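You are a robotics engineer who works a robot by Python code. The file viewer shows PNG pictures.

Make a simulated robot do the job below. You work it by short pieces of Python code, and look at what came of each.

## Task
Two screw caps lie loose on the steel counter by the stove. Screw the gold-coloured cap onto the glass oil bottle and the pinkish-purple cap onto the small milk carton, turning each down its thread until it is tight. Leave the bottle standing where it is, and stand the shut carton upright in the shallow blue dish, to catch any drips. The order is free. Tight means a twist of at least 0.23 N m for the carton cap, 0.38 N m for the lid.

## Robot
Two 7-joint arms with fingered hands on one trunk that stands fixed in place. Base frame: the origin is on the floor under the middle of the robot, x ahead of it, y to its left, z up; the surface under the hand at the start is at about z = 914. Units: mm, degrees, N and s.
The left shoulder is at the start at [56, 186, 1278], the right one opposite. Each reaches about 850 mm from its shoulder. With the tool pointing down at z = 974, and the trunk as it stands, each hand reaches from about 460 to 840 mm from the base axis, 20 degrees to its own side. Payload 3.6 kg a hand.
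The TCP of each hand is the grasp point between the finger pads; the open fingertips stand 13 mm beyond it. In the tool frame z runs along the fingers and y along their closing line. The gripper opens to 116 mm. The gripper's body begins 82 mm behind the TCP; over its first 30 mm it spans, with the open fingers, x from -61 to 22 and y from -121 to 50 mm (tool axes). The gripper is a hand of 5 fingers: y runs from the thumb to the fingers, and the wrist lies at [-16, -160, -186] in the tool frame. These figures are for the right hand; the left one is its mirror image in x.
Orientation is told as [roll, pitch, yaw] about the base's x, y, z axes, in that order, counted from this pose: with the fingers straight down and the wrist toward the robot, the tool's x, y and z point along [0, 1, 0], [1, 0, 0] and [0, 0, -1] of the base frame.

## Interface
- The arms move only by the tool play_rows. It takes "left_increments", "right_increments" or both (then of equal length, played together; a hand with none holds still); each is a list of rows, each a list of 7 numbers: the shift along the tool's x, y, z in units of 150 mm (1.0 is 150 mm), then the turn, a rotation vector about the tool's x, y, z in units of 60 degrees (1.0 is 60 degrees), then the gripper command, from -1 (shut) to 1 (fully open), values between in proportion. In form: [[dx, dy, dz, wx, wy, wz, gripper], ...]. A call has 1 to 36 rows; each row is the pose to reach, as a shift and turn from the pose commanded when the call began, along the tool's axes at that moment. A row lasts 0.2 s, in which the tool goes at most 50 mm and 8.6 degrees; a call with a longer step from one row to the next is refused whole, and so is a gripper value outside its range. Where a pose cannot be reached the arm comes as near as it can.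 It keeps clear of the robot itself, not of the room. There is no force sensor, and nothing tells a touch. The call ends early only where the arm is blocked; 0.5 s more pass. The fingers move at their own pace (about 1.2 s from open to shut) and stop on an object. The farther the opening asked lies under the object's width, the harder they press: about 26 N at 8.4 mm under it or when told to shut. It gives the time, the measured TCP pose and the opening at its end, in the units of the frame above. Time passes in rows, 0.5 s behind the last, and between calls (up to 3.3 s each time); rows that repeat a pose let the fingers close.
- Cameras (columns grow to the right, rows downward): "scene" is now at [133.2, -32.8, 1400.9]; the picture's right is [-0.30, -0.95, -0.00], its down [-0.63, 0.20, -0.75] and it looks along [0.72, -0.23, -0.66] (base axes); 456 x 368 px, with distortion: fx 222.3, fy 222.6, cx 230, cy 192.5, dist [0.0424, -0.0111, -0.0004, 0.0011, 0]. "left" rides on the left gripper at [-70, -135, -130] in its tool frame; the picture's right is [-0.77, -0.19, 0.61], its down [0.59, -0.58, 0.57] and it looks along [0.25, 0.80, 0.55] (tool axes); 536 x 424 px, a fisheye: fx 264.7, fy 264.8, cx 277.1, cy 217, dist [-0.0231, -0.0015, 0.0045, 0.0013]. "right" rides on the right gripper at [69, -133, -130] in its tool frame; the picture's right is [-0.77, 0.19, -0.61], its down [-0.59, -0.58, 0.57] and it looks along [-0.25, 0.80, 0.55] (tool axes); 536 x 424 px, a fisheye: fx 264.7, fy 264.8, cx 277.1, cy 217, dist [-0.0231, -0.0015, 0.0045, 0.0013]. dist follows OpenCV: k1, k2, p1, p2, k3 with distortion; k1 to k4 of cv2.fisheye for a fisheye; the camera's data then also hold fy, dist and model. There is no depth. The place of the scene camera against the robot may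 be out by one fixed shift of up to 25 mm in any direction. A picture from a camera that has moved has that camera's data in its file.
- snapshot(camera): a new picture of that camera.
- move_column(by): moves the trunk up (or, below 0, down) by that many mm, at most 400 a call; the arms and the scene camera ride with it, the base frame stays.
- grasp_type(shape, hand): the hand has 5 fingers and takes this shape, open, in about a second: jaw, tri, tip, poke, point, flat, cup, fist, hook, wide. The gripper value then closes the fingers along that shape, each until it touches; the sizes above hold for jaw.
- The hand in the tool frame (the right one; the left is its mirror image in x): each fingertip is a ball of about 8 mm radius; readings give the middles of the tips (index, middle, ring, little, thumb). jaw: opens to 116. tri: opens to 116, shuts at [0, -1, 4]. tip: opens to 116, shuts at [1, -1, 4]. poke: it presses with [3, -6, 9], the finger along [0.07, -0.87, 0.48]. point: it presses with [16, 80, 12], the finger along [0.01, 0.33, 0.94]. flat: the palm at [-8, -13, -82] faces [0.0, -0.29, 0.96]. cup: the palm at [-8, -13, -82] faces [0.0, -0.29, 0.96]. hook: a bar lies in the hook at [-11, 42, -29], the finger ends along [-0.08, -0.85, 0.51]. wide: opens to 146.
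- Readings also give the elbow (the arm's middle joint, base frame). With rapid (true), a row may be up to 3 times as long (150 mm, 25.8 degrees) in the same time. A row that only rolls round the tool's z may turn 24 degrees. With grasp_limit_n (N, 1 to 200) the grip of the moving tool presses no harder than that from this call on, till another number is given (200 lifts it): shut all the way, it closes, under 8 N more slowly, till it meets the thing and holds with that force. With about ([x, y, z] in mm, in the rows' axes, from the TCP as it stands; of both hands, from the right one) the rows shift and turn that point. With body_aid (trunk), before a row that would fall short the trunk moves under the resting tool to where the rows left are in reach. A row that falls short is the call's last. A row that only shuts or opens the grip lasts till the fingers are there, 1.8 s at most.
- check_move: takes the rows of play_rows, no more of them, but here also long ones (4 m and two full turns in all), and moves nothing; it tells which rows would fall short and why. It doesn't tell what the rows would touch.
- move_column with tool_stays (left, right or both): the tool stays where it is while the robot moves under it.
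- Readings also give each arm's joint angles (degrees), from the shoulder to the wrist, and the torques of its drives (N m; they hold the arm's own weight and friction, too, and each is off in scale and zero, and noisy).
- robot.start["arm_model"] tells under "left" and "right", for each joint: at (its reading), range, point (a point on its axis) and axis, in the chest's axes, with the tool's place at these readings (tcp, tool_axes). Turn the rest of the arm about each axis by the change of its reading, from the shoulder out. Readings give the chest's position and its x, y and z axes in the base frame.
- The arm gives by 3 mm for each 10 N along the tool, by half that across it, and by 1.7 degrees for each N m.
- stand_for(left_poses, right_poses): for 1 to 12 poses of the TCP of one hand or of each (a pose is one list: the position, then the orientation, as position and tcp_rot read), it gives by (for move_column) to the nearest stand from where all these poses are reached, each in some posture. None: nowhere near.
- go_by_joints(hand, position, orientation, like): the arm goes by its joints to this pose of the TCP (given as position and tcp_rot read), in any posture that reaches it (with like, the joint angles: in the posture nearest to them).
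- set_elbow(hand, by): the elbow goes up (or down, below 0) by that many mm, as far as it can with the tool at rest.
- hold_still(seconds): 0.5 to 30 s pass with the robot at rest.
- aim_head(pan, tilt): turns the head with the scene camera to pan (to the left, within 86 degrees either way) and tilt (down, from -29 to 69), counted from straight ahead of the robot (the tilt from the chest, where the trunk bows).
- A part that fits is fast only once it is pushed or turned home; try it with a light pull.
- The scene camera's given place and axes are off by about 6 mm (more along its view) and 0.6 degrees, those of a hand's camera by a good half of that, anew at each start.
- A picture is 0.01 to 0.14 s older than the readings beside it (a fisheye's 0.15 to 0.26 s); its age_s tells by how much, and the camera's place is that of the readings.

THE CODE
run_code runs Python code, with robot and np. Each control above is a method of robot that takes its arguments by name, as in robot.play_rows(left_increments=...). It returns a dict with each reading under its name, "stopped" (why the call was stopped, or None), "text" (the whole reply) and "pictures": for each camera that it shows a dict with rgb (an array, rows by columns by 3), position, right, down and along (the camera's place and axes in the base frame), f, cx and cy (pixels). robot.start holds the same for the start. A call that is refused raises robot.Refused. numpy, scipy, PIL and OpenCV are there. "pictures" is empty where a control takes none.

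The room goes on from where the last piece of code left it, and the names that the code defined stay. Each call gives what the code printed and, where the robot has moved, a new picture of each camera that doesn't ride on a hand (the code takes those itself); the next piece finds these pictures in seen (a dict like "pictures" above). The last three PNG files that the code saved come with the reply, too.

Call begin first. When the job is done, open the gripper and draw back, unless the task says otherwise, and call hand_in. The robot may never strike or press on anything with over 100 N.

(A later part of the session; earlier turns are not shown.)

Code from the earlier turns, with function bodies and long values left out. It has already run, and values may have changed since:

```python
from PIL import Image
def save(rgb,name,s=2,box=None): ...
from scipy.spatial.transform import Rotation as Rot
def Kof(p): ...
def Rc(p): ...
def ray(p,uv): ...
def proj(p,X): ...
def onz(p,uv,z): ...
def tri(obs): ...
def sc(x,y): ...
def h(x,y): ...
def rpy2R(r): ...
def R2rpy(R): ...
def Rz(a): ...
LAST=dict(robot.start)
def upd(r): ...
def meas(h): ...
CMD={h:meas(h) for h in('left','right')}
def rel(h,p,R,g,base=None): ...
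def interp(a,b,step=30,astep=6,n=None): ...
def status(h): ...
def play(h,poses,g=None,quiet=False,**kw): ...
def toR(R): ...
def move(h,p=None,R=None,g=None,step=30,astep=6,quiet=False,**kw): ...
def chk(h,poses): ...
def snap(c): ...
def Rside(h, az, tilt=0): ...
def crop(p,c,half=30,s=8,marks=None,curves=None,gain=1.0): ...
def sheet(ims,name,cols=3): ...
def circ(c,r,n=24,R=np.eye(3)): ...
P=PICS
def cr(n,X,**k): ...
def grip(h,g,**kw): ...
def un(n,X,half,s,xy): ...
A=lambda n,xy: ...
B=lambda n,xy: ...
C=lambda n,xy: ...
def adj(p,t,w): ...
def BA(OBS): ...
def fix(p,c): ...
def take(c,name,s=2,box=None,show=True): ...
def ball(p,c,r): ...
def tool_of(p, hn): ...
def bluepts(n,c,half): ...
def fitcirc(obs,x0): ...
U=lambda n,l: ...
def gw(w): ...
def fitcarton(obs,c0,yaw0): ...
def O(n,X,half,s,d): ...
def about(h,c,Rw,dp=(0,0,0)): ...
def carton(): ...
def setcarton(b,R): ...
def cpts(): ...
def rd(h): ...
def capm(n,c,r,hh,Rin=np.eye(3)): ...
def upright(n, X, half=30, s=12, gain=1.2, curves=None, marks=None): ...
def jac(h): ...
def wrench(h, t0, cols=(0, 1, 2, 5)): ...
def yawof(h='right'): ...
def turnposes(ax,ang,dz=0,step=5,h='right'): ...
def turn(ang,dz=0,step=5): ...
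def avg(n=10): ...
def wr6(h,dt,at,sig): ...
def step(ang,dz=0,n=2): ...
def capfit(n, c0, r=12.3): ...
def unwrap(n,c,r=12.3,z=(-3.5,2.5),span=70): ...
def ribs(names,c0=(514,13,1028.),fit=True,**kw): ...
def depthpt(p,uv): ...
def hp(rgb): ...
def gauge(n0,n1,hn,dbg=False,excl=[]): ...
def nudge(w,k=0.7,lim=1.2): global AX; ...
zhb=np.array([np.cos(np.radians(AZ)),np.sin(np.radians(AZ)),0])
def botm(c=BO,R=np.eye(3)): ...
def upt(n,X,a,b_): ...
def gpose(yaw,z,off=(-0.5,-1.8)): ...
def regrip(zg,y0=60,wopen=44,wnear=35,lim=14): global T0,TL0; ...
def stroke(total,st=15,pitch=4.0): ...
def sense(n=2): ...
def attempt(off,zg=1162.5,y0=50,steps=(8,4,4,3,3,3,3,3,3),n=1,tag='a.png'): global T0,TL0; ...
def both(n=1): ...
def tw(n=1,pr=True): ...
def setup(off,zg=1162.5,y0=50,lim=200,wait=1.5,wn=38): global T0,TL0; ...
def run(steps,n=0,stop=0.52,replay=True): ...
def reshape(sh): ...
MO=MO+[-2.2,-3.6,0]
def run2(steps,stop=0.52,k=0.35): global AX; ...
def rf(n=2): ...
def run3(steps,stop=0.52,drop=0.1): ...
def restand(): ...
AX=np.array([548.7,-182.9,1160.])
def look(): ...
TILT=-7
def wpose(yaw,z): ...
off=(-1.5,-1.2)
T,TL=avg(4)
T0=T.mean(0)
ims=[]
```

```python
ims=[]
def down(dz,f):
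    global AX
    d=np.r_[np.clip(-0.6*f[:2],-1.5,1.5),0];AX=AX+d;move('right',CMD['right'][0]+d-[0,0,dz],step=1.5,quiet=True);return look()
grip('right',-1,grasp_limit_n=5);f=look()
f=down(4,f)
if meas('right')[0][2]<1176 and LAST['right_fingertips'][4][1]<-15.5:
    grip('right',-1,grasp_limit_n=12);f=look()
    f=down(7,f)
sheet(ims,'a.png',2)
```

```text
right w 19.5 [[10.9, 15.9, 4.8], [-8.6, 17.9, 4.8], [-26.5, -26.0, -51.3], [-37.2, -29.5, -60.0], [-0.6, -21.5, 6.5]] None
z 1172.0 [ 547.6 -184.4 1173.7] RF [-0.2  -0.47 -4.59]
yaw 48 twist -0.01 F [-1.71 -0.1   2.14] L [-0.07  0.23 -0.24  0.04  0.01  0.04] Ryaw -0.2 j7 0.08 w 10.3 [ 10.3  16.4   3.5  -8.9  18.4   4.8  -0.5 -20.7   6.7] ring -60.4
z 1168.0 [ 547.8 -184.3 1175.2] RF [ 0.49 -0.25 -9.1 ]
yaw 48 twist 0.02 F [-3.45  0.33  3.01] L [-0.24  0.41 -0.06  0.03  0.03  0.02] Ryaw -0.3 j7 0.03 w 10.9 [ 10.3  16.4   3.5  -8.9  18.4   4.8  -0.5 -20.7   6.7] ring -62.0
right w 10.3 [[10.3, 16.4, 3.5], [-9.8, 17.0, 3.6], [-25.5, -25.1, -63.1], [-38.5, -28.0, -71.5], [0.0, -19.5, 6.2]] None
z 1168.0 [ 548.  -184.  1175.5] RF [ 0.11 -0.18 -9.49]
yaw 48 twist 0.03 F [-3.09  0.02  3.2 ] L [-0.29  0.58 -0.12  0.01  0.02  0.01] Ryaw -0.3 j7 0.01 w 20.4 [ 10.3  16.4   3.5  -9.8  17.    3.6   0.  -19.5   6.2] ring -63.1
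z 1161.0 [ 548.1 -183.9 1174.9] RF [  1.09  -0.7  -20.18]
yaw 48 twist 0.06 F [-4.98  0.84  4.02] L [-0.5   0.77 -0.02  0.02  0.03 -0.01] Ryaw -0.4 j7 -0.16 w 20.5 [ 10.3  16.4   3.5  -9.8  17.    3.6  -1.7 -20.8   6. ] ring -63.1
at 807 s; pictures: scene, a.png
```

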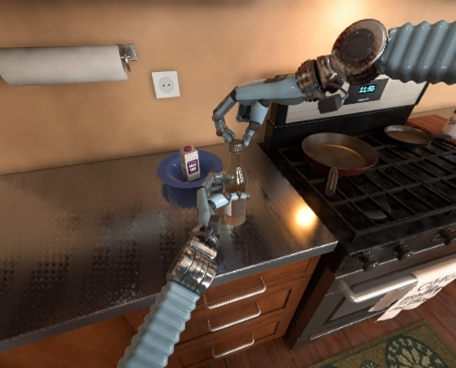

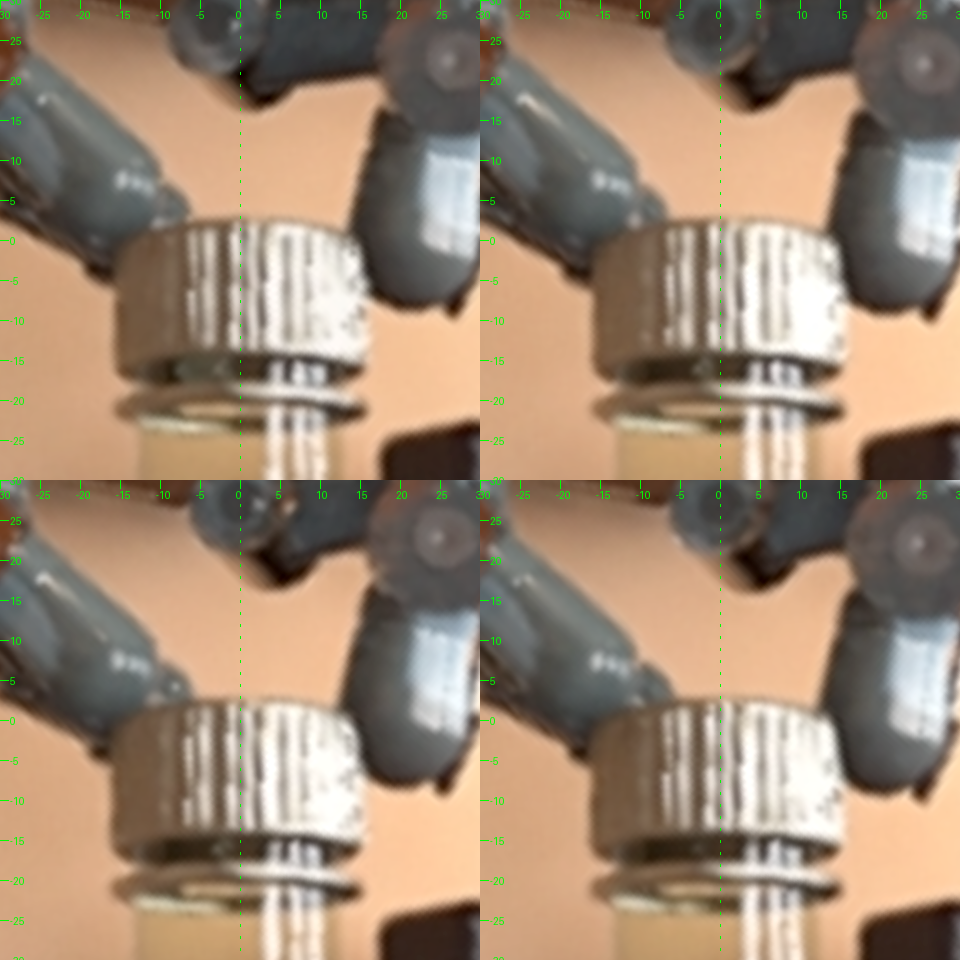

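```python
ims=[]
grip('right',-1,grasp_limit_n=200);f=look()
f=down(6,f);f=down(5,f)
T,TL=avg(5);TZ=T.mean(0);take('right','RS0',show=False);POS=[CMD['right']];print('j7 zero',TZ[6],rf(1))
WS=[]
def wstep(a):
    play('right',turnposes(AX,-a,0,2),quiet=True);T,TL=avg(3);LAST['right_joint torques']=T.mean(0);LAST['left_joint torques']=TL.mean(0)
    POS.append(CMD['right']);take('right','RS%d'%(len(POS)-1),show=False)
    f=wrench('right',T0,cols=(0,1,2));j=(T.mean(0)[6]-TZ[6])/0.67;WS.append(j);print('j7 twist %.2f'%j,'RF',f,'z',meas('right')[0][2]);tw(0);ims.append(upright('G1',MO+[0,0,5],half=30,s=8));return j,f
for a in(5,4,4,3,3,3,3):
    j,f=wstep(a)
    if j>0.52 or j<max(WS)-0.1 or abs(meas('right')[0][2]-1175)>3.5 or np.hypot(*f[:2])>7: break
sheet(ims[2:3]+ims[-3:],'a.png',2)
```

```text
right w 20.3 [[10.3, 16.4, 3.5], [-9.8, 17.0, 3.6], [-25.8, -24.9, -65.9], [-38.2, -27.4, -70.7], [-1.3, -19.0, 4.5]] None
z 1161.0 [ 548.2 -184.  1174.8] RF [  0.84  -1.01 -19.81]
yaw 48 twist 0.03 F [-4.84  0.49  4.06] L [-0.5   0.8  -0.02  0.02  0.02  0.05] Ryaw -0.4 j7 -0.23 w 20.3 [ 10.3  16.4   3.5  -9.8  17.    3.6  -1.3 -19.    4.5] ring -65.9
z 1155.0 [ 548.1 -181.8 1173.8] RF [  0.74  -0.43 -29.37]
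yaw 48 twist 0.05 F [-6.26  0.12  4.4 ] L [-0.82  1.45  0.01  0.01 -0.    0.08] Ryaw -0.2 j7 -0.34 w 20.4 [ 10.3  16.4   3.5  -9.8  17.    3.6  -1.3 -19.    4.5] ring -65.9
z 1150.0 [ 548.6 -182.3 1172. ] RF [  0.22  -0.82 -35.85]
yaw 48 twist 0.11 F [-6.09 -0.01  4.49] L [-1.03  1.94  0.61 -0.04  0.15  0.04] Ryaw -0.3 j7 -0.43 w 20.6 [  9.9  16.8   2.4  -9.8  17.    3.6  -1.3 -19.    4.5] ring -65.9
j7 zero -0.41 [ -0.09  -0.49 -35.93]
j7 twist 0.19 RF [  1.54   0.16 -34.69] z 1171.7
yaw 43 twist 0.17 F [-5.8  -0.01  4.76] L [-1.12  2.    0.23 -0.03  0.04 -0.05] Ryaw 0.3 j7 -0.28 w 20.1 [ 10.9  16.8   2.1  -9.8  17.    3.6  -3.2 -17.4   5.1] ring -65.9
j7 twist 0.30 RF [  2.84   1.07 -35.05] z 1172.5
yaw 39 twist 0.26 F [-5.29 -0.19  4.56] L [-1.06  2.08  0.04 -0.05  0.03 -0.19] Ryaw 0.4 j7 -0.21 w 20.0 [ 11.3  17.1   2.2  -9.8  17.    3.6  -5.3 -17.9   5. ] ring -65.9
j7 twist 0.38 RF [  3.65   1.47 -36.04] z 1170.5
yaw 35 twist 0.31 F [-5.09  0.15  4.53] L [-1.15  1.99  0.1  -0.04  0.03 -0.28] Ryaw 0.5 j7 -0.15 w 20.2 [ 11.3  17.1   2.2  -9.9  18.    3.9  -6.4 -17.8   4.8] ring -65.9
at 823 s; pictures: scene, a.png
```

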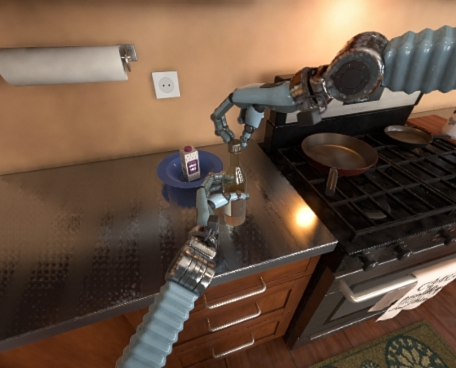

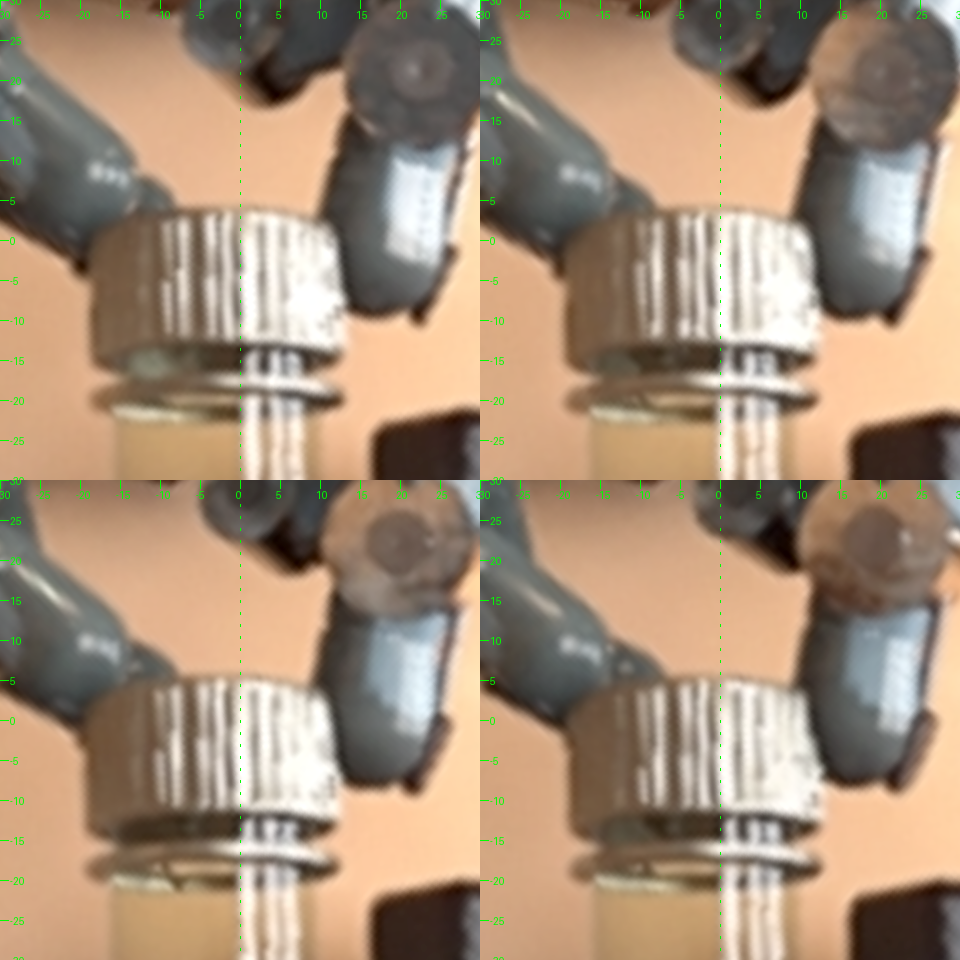

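```python
for a in(3,3,3,3,3):
    j,f=wstep(a)
    if j>0.52 or j<max(WS)-0.08 or abs(meas('right')[0][2]-1171.5)>3.5 or np.hypot(*f[:2])>7: break
sheet(ims[-4:],'a.png',2)
```

```text
j7 twist 0.29 RF [  5.02   1.69 -37.79] z 1171.7
yaw 32 twist 0.30 F [-5.88  0.24  4.75] L [-1.06  2.    0.05 -0.05  0.06 -0.27] Ryaw 0.9 j7 -0.22 w 20.5 [ 11.3  17.1   2.2  -9.9  18.    3.9  -6.4 -17.8   4.8] ring -65.9
at 825 s; pictures: scene, a.png
```

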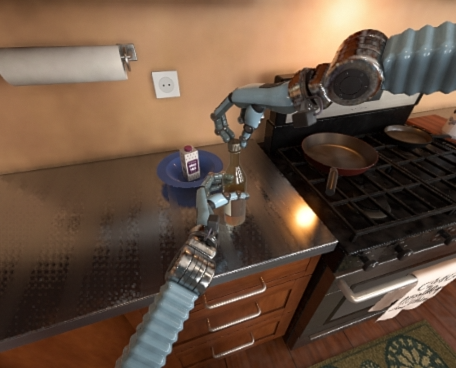

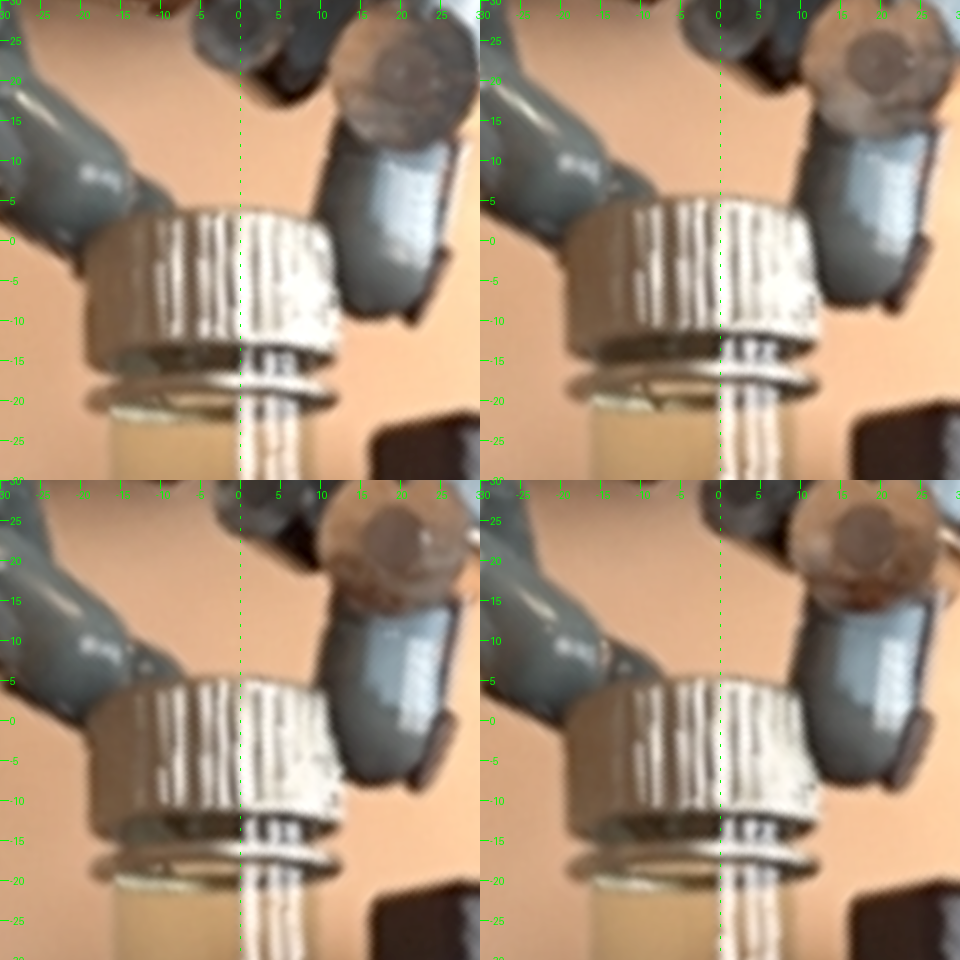

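```python
take('left','LA',show=False)
for a in(3,3,3,3):
    j,f=wstep(a)
    if abs(meas('right')[0][2]-1171.5)>3.5 or np.hypot(*f[:2])>8: break
sheet([upright(n,[549,-182,1010],half=60,s=4) for n in('G0','LA','G1')]+ims[-3:],'a.png',3)
```

```text
j7 twist 0.31 RF [  5.94   0.97 -38.38] z 1171.3
yaw 29 twist 0.32 F [-6.17  0.74  4.78] L [-1.    1.84  0.03 -0.04  0.05 -0.32] Ryaw 1.0 j7 -0.20 w 20.5 [ 11.3  17.1   2.2  -9.9  18.    3.9  -6.8 -17.3   4.2] ring -65.9
j7 twist 0.38 RF [  6.68  -0.02 -37.23] z 1170.7
yaw 26 twist 0.40 F [-5.12  1.03  4.67] L [-1.13  1.66  0.05 -0.04  0.04 -0.49] Ryaw 1.2 j7 -0.15 w 20.4 [ 11.3  17.1   2.2  -9.9  18.    3.9  -6.8 -17.3   4.2] ring -65.9
j7 twist 0.47 RF [  6.32  -1.1  -37.83] z 1170.6
yaw 23 twist 0.47 F [-4.64  1.61  4.79] L [-1.4   1.58  0.31 -0.02  0.03 -0.6 ] Ryaw 1.2 j7 -0.10 w 20.4 [ 11.3  17.1   2.2  -9.9  18.    3.9  -7.  -17.7   3.9] ring -65.9
j7 twist 0.49 RF [  6.19  -1.27 -37.11] z 1171.7
yaw 20 twist 0.49 F [-3.99  1.1   4.31] L [-1.39  1.49  0.22 -0.07 -0.06 -0.66] Ryaw 1.4 j7 -0.08 w 20.4 [ 11.4  14.6   1.8  -9.9  18.    3.9  -9.3 -18.2   4.4] ring -65.9
at 834 s; pictures: scene, a.png
```

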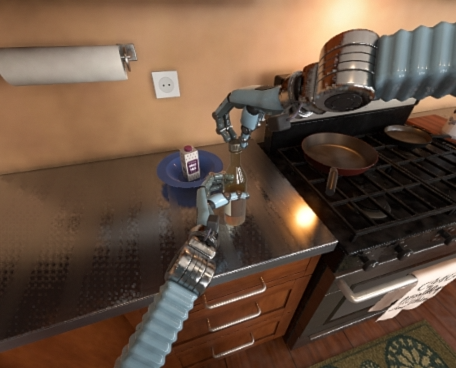

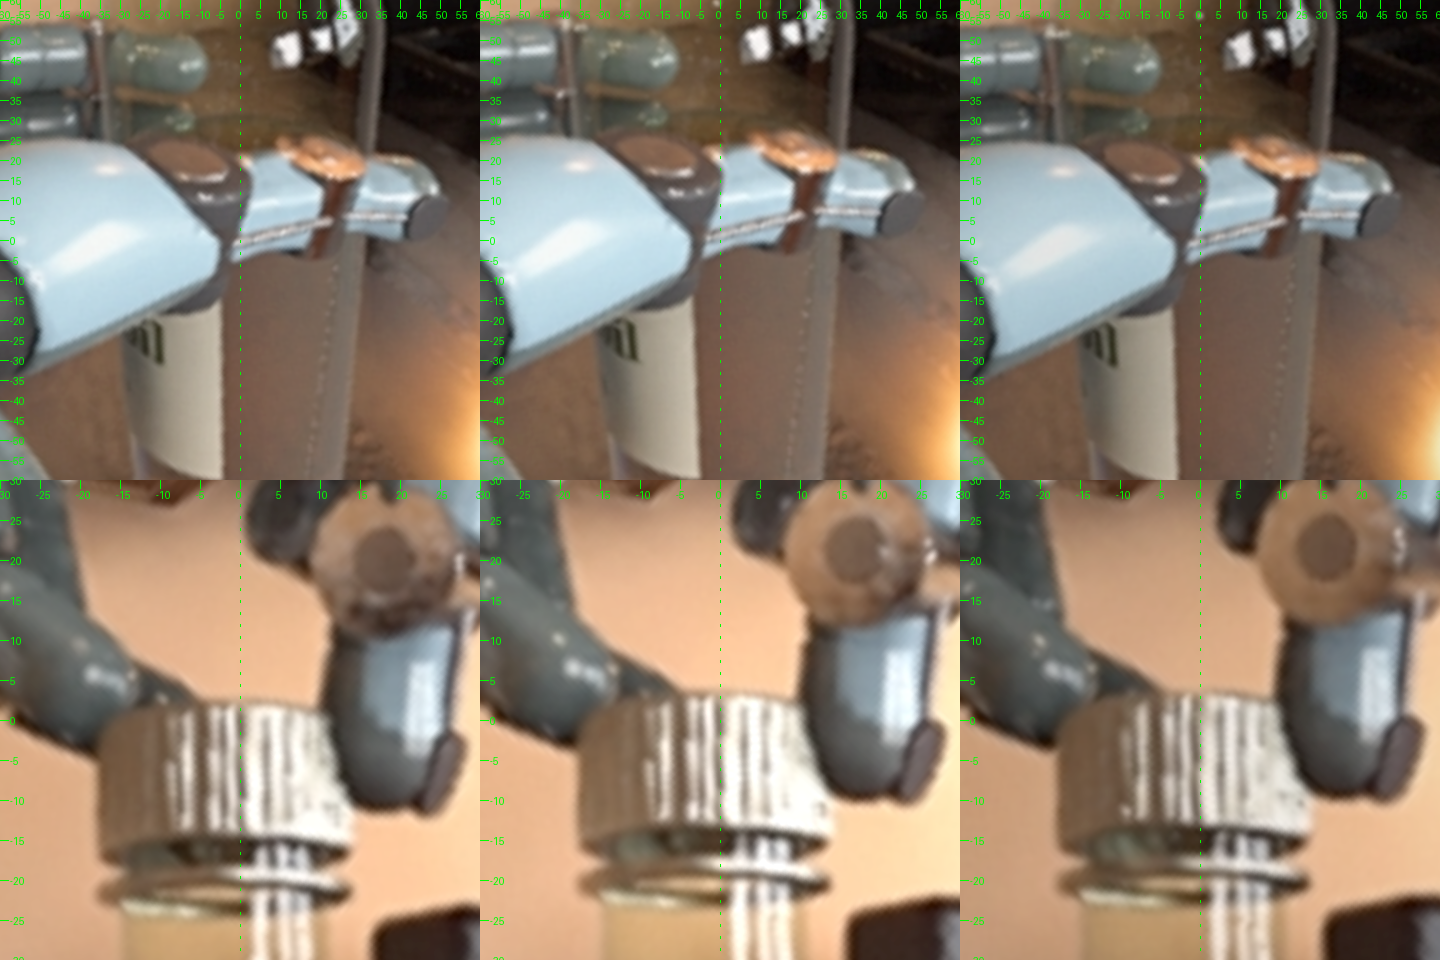

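```python
print(CMD['right'][0], CMD['left'][0])
print(meas('right')[0], meas('left')[0])
status('right'); status('left')
```

```text
[ 547.19 -183.47 1150.  ] [ 542.81 -183.88 1036.  ]
[ 545.8 -179.9 1171.7] [ 541.7 -184.1 1036.9]
right p [ 545.8 -179.9 1171.7] rpy [-0.2 -9.1 21.4] err [-1.39  3.57 21.7 ] [ 0.56 -2.03  1.37] w 20.4 elb [ 173.1 -456.6 1383. ] q [105.  91. -99. 124.  59. -33.  57.]
left p [ 541.7 -184.1 1036.9] rpy [-84.1  -0.3  11.2] err [-1.11 -0.22  0.9 ] [-0.04 -0.31 -0.8 ] w 63.6 elb [150.1 167.2 963.9] q [ 21.   0. -38.  98. -23. -29. 118.]
at 834 s; pictures: none, as the robot has not moved
```

```python
for z in [1155,1160,1164]:
    p=CMD['right'][0].copy();p[2]=z
    move('right',p,step=3,quiet=True);rd('right')
rd('left')
ims=[];take('left','G1',show=False);ims.append(upright('G1',MO+[0,0,5],half=40,s=8))
sheet(ims,'a.png',1)
```

```text
cmd [ 547.19 -183.47 1155.  ] err [-1.59  3.67 16.  ] [ 0.6  -1.59  1.2 ] tq [-0.62 -1.06 -4.19  1.06  1.32 -2.59  0.  ] w 20.2 tips [ 11.4  14.6   1.8  -9.9  18.    3.9  -7.9 -18.5   3.7]
cmd [ 547.19 -183.47 1160.  ] err [-1.49  3.27 11.5 ] [ 0.44 -1.44  1.19] tq [ 2.01 -0.61 -0.47 -0.78  0.81 -2.01  0.04] w 20.1 tips [ 11.4  14.6   1.8  -9.9  18.    3.9  -7.9 -18.5   3.7]
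cmd [ 547.19 -183.47 1164.  ] err [-0.29  2.87  7.6 ] [ 0.48 -1.    1.11] tq [ 5.05  0.13  2.6  -2.37  0.2  -1.35  0.06] w 20.0 tips [ 10.5  15.5   2.9  -9.7  19.2   5.4  -7.9 -18.5   3.7]
cmd [ 542.81 -183.88 1036.  ] err [-1.01  0.18  0.5 ] [-0.06 -0.22 -0.8 ] tq [12.23 -5.2   0.86  9.18 -0.72  2.09  0.09] w 64.1 tips [ -8.3  39.1   6.1  10.   40.2   5.6   0.  -35.1   7. ]
at 836 s; pictures: scene, a.png
```

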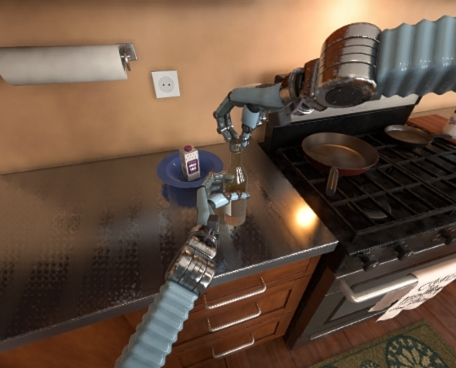

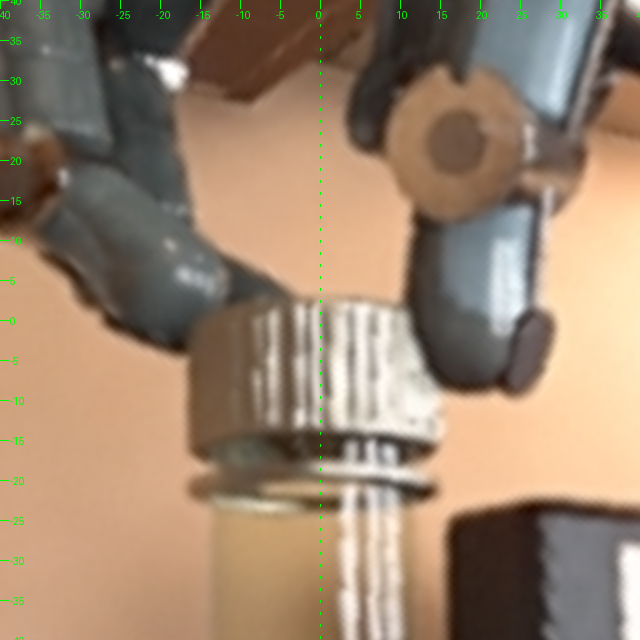

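```python
p=CMD['right'][0].copy();p[2]=1168
move('right',p,step=3,quiet=True);rd('right')
grip('right',-1,grasp_limit_n=10);rd('right')
p[2]=1170;move('right',p,step=3,quiet=True);rd('right')
grip('right',gw(32));rd('right')
grip('right',gw(55));rd('right')
rd('left')
ims=[];take('left','G1',show=False);ims.append(upright('G1',MO+[0,0,5],half=40,s=8))
sheet(ims,'a.png',1)
```

```text
cmd [ 547.19 -183.47 1168.  ] err [-1.49  1.97  4.6 ] [ 0.34 -0.62  0.91] tq [ 6.68  0.38  5.16 -2.95 -0.07 -0.73  0.1 ] w 19.9 tips [ 10.7  16.4   3.3  -9.7  19.2   5.4  -6.4 -18.3   5.4]
right w 20.0 [[9.7, 15.8, 3.9], [-9.7, 19.2, 5.4], [-25.8, -24.9, -65.9], [-38.0, -27.3, -71.7], [-6.0, -18.8, 5.2]] None
cmd [ 547.19 -183.47 1168.  ] err [-1.69  1.87  4.9 ] [ 0.15 -0.69  0.69] tq [ 6.32  0.37  4.87 -2.21 -0.07 -0.83  0.08] w 20.0 tips [  9.7  15.8   3.9  -9.7  19.2   5.4  -6.  -18.8   5.2]
cmd [ 547.19 -183.47 1170.  ] err [-1.79  1.57  3.3 ] [ 0.12 -0.6   0.59] tq [ 7.86  1.11  6.58 -3.34 -0.25 -0.43  0.05] w 19.9 tips [  9.7  15.8   3.9  -8.4  19.    4.6  -5.3 -19.4   3.9]
right w 33.0 [[9.6, 23.4, 5.3], [-8.7, 24.0, 5.1], [-26.3, -26.3, -52.1], [-36.9, -28.6, -61.1], [-0.5, -24.9, 3.7]] None
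cmd [ 547.19 -183.47 1170.  ] err [ 0.01 -0.73  0.4 ] [-0.25 -0.2   0.16] tq [10.52  0.84  9.99 -3.68 -0.76  0.76  0.22] w 33.0 tips [  9.6  23.4   5.3  -8.7  24.    5.1  -0.5 -24.9   3.7]
right w 55.3 [[8.6, 35.5, 4.5], [-8.9, 34.5, 5.1], [-25.4, -27.0, -50.7], [-37.1, -29.1, -60.0], [-0.3, -36.2, 4.9]] None
cmd [ 547.19 -183.47 1170.  ] err [ 0.01 -0.83  0.4 ] [-0.25 -0.2   0.16] tq [10.4   1.27 10.19 -3.91 -0.71  0.78  0.19] w 55.3 tips [  8.6  35.5   4.5  -8.9  34.5   5.1  -0.3 -36.2   4.9]
cmd [ 542.81 -183.88 1036.  ] err [-0.41 -1.62  1.5 ] [ 0.06 -0.29 -0.1 ] tq [10.29 -4.18  0.91  7.36 -0.54  1.31  0.02] w 63.8 tips [ -8.3  39.1   6.1  10.   40.2   5.6  -0.8 -36.2   5.7]
at 840 s; pictures: scene, a.png
```

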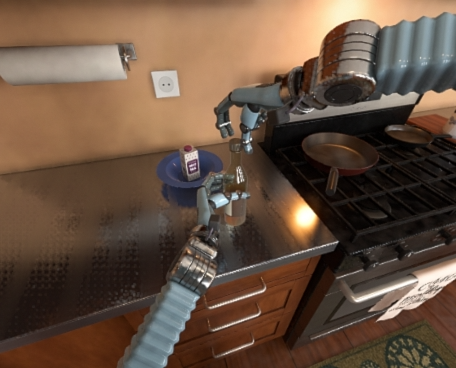

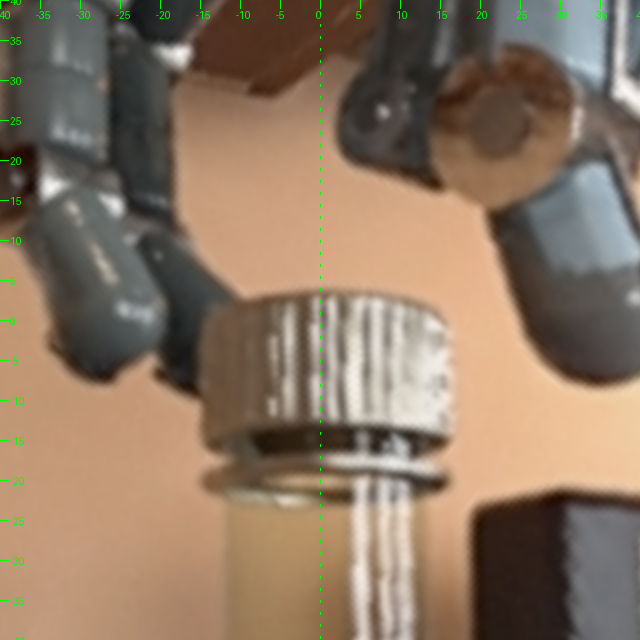

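```python
p=CMD['right'][0].copy();p[2]=1215
print(chk('right',[(p,CMD['right'][1]),((470,-300,1220),CMD['right'][1])]))
move('right',p,step=12,quiet=True);rd('right');status('right')
ims=[];take('left','G1',show=False);ims.append(upright('G1',MO+[0,0,5],half=40,s=8))
take('right','R1',show=False);ims.append(Image.fromarray(P['R1']['rgb'].astype(np.uint8)))
sheet(ims,'a.png',2)
```

```text
every row is in reach
right fingertips at the last pose, as now bent (base frame): [[499.0, -279.0, 1220.0], [505.0, -296.0, 1220.0], [447.0, -335.0, 1268.0], [448.0, -347.0, 1276.0], [436.0, -311.0, 1211.0]]
cmd [ 547.19 -183.47 1215.  ] err [-1.89  0.37 -0.2 ] [-0.25 -0.2   0.16] tq [10.57  0.33 10.56 -4.78 -0.75  0.81  0.21] w 55.3 tips [  8.6  35.5   4.5  -8.9  34.5   5.1  -0.3 -36.2   4.9]
right p [ 545.3 -183.1 1214.8] rpy [-0.3 -7.1 20.2] err [-1.89  0.37 -0.2 ] [-0.25 -0.2   0.16] w 55.3 elb [ 165.5 -455.  1396.6] q [111.  92. -96. 121.  75. -39.  46.]
at 842 s; pictures: scene, a.png
```

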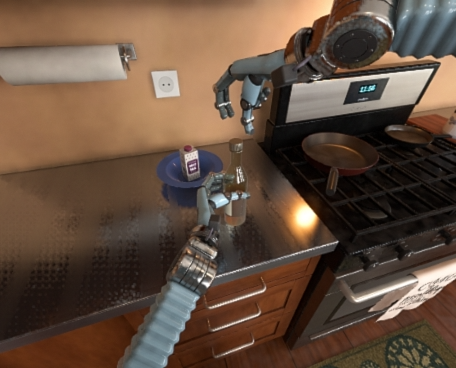

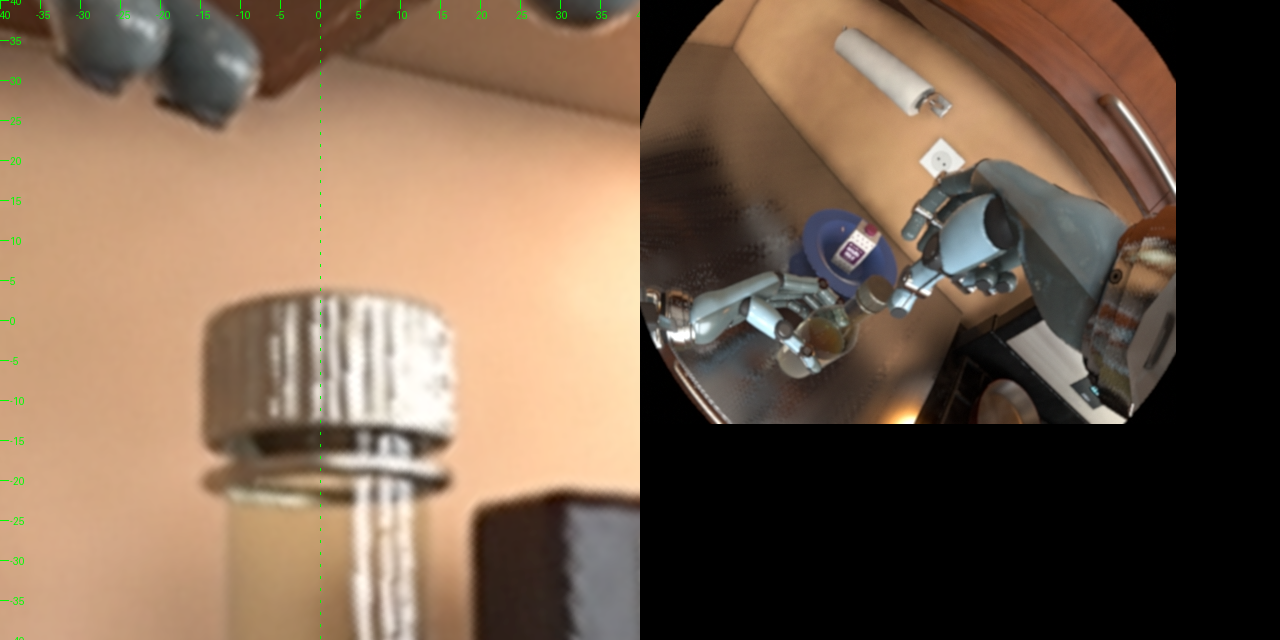

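```python
move('right',(470,-300,1220),step=20,quiet=True);status('right')
take('right','R0',show=False);take('scene','S0',show=False)
grip('left',gw(62));rd('left')
grip('left',gw(67));rd('left');upd(robot.hold_still(seconds=0.7))
grip('left',gw(74));rd('left');upd(robot.hold_still(seconds=0.7))
take('right','R1',show=False);take('scene','S1',show=False);take('left','G1',show=False)
X=np.array([547,-181,1040])
ims=[upright(n,X,half=150,s=2) for n in ['S0','S1','R0','R1']]+[upright('G1',MO+[0,0,5],half=50,s=6)]
sheet(ims,'a.png',3)
```

```text
right p [ 468.8 -299.  1221.4] rpy [-0.3 -7.2 20.2] err [-1.2  1.   1.4] [-0.21 -0.29  0.16] w 55.3 elb [  36.9 -486.4 1362. ] q [109. 117. -95. 125.  99. -38.  12.]
left w 64.4 [[-8.9, 38.0, 4.4], [9.3, 39.0, 5.3], [27.0, 39.7, 0.4], [43.2, 36.5, -15.1], [0.8, -40.3, 5.4]] None
cmd [ 542.81 -183.88 1036.  ] err [-0.61 -1.92  1.3 ] [ 0.14 -0.17 -0.1 ] tq [10.88 -3.7   0.98  7.32 -0.52  1.29  0.  ] w 64.4 tips [ -8.9  38.    4.4   9.3  39.    5.3   0.8 -40.3   5.4]
left w 67.3 [[-9.6, 40.0, 5.7], [9.3, 40.9, 5.0], [26.4, 41.1, -0.4], [43.0, 37.1, -15.8], [1.9, -42.0, 4.7]] None
cmd [ 542.81 -183.88 1036.  ] err [-0.41 -1.62  1.2 ] [ 0.04 -0.2  -0.1 ] tq [10.35 -4.09  0.9   7.59 -0.62  1.54 -0.02] w 67.3 tips [ -9.6  40.    5.7   9.3  40.9   5.    1.9 -42.    4.7]
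left w 73.8 [[-9.1, 44.1, 4.9], [9.3, 44.0, 5.2], [27.0, 44.9, -0.9], [42.9, 48.4, -16.6], [0.2, -44.0, 5.2]] None
cmd [ 542.81 -183.88 1036.  ] err [-0.31 -1.72  1.  ] [ 0.04 -0.2  -0.1 ] tq [11.03 -4.34  0.76  8.1  -0.65  1.73 -0.03] w 73.8 tips [ -9.1  44.1   4.9   9.3  44.    5.2   0.2 -44.    5.2]
at 847 s; pictures: scene, a.png
```

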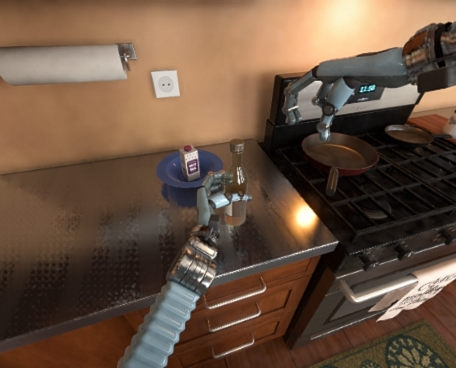

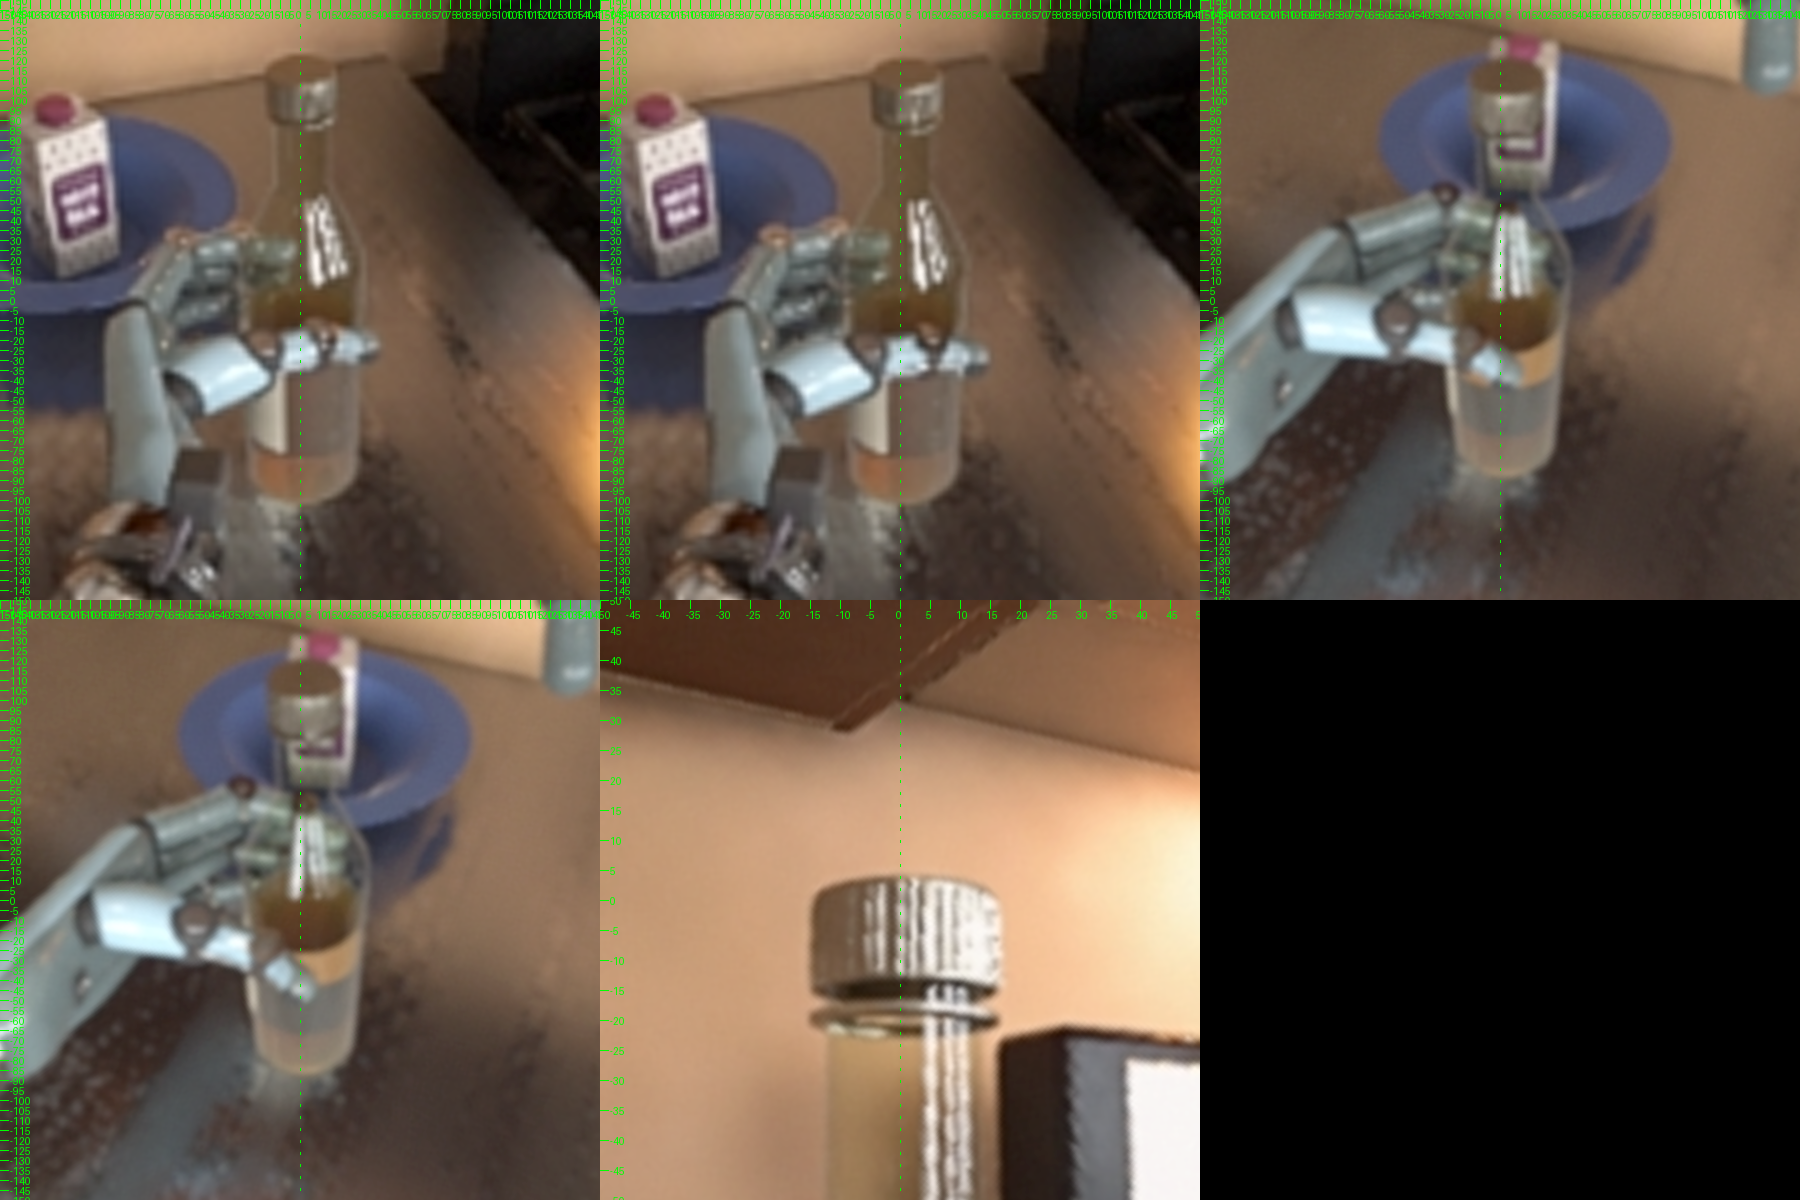

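```python
grip('left',0.9);rd('left')
print(zhb)
p=CMD['left'][0]-130*zhb
print(p,chk('left',[(p,CMD['left'][1]),((480,60,1130),CMD['left'][1])]))
move('left',p,step=12,quiet=True);status('left')
take('right','R1',show=False);take('scene','S1',show=False);take('left','G1',show=False)
ims=[upright(n,X,half=150,s=2) for n in ['S1','R1','G1']]
sheet(ims,'a.png',3)
print(list(P.keys()))
```

```text
left w 109.8 [[-9.8, 63.4, 4.2], [9.2, 61.6, 4.6], [27.2, 63.4, -0.1], [44.2, 62.6, -17.1], [-0.1, -62.3, 3.6]] None
cmd [ 542.81 -183.88 1036.  ] err [-0.31 -1.72  1.1 ] [ 0.04 -0.2  -0.1 ] tq [10.93 -4.31  0.73  8.08 -0.61  1.69 -0.02] w 109.8 tips [ -9.8  63.4   4.2   9.2  61.6   4.6  -0.1 -62.3   3.6]
[ 0.21 -0.98  0.  ]
[ 515.78  -56.72 1036.  ] every row is in reach
left fingertips at the last pose, as now bent (base frame): [[543.0, 67.0, 1138.0], [542.0, 69.0, 1120.0], [542.0, 75.0, 1103.0], [537.0, 93.0, 1088.0], [419.0, 42.0, 1129.0]]
left p [ 516.2  -57.4 1035.8] rpy [-84.   -0.2  11.9] err [ 0.42 -0.68 -0.2 ] [ 0.04 -0.2  -0.1 ] w 109.9 elb [119.7 287.2 966.9] q [ 13.  21. -34. 116. -11. -28. 119.]
['S0', 'L0', 'R0', 'L1', 'R1', 'L2', 'R2', 'R3', 'L3', 'R4', 'R5', 'L4', 'R6', 'L5', 'R7', 'L6', 'R8', 'L7', 'R9', 'S1', 'L8', 'R10', 'L9', 'R11', 'R12', 'L10', 'R13', 'L11', 'L12', 'R14', 'L13', 'L14', 'R15', 'L15', 'L16', 'L17', 'R16', 'L18', 'R17', 'L19', 'R18', 'L20', 'R19', 'L21', 'R20', 'L22', 'R21', 'L23', 'R22', 'L24', 'L25', 'R23', 'L26', 'L27', 'R24', 'L28', 'R25', 'L29', 'R26', 'L30', 'L31', 'tmp', 'L32', 'R27', 'L33', 'R28', 'G0', 'G1', 'L34', 'L35', 'R29', 'L36', 'L37', 'R30', 'L38', 'L39', 'R31', 'S2', 'L40', 'R32', 'S3', 'L41', 'R33', 'L42', 'L43', 'L44', 'R34', 'L45', 'R35', 'L46', 'R36', 'L47', 'L48', 'R37', 'S4', 'L49', 'R38', 'L50', 'R39', 'L51', 'R40', 'L52',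 'R41', 'L53', 'L54', 'L55', 'L56', 'RG1', 'RG0', 'G2', 'Q20', 'Q26', 'Q60', 'Q200', 'RS0', 'RS1', 'LS1', 'RS2', 'LS2', 'RS3', 'LS3', 'RS4', 'LS4', 'RS5', 'LS5', 'RS6', 'LS6', 'RS7', 'LS7', 'RF', 'L60', 'R50', 'S5', 'L61', 'R51', 'F0_0', 'F0_1', 'F0_2', 'F0_3', 'F1_0', 'F1_1', 'F1_2', 'F1_3', 'L62', 'R52', 'LS8', 'LS9', 'LS10', 'LS11', 'LS12', 'L63', 'L64', 'R53', 'L65', 'R54', 'L66', 'R55', 'LA', 'RS8']
at 851 s; pictures: scene, a.png
```

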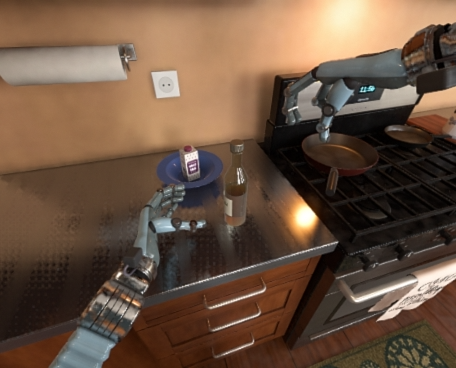

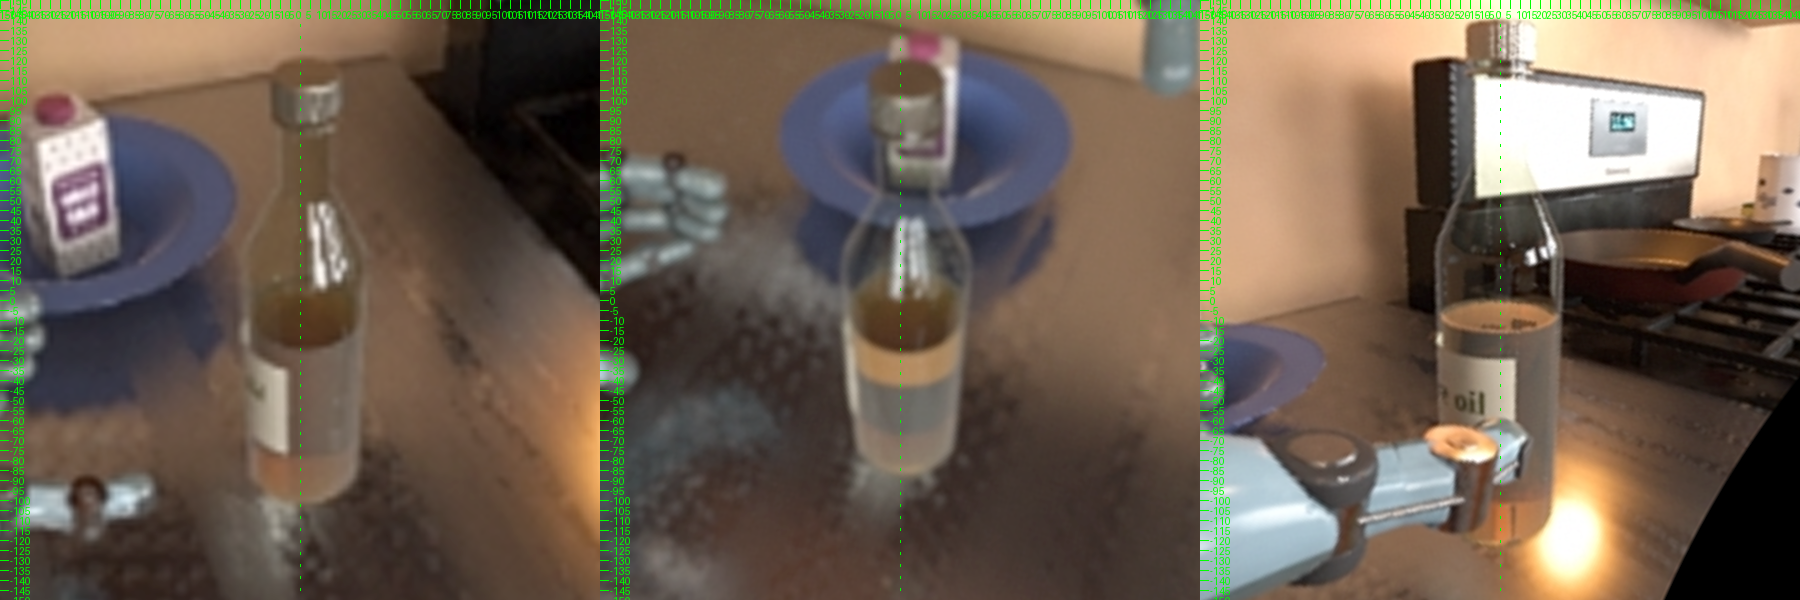

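```python
st=robot.start['pictures'];print(st.keys())
P['Sst']=fix(st['scene'],'S')
print(P['Sst']['position'],P['Sst']['along'],P['S1']['position'],P['S1']['along'])
XL=np.array([546,-181,985])
names=['Sst','S2','S3','S4','S5','S1']
ims=[upright(n,XL,half=60,s=5) for n in names]
sheet(ims,'a.png',3)
for n in names: print(n,np.round(P[n]['position']),np.round(P[n]['along'],2))
```

```text
dict_keys(['scene', 'right', 'left'])
[ 129.91  -35.8  1404.62] [ 0.72 -0.23 -0.66] [ 130.01  -36.1  1404.72] [ 0.72 -0.23 -0.66]
Sst [ 130.  -36. 1405.] [ 0.72 -0.23 -0.66]
S2 [ 130.  -36. 1406.] [ 0.72 -0.23 -0.66]
S3 [ 131.  -36. 1404.] [ 0.72 -0.23 -0.66]
S4 [ 130.  -36. 1404.] [ 0.72 -0.23 -0.66]
S5 [ 130.  -36. 1403.] [ 0.72 -0.23 -0.66]
S1 [ 130.  -36. 1405.] [ 0.72 -0.23 -0.66]
at 851 s; pictures: a.png
```

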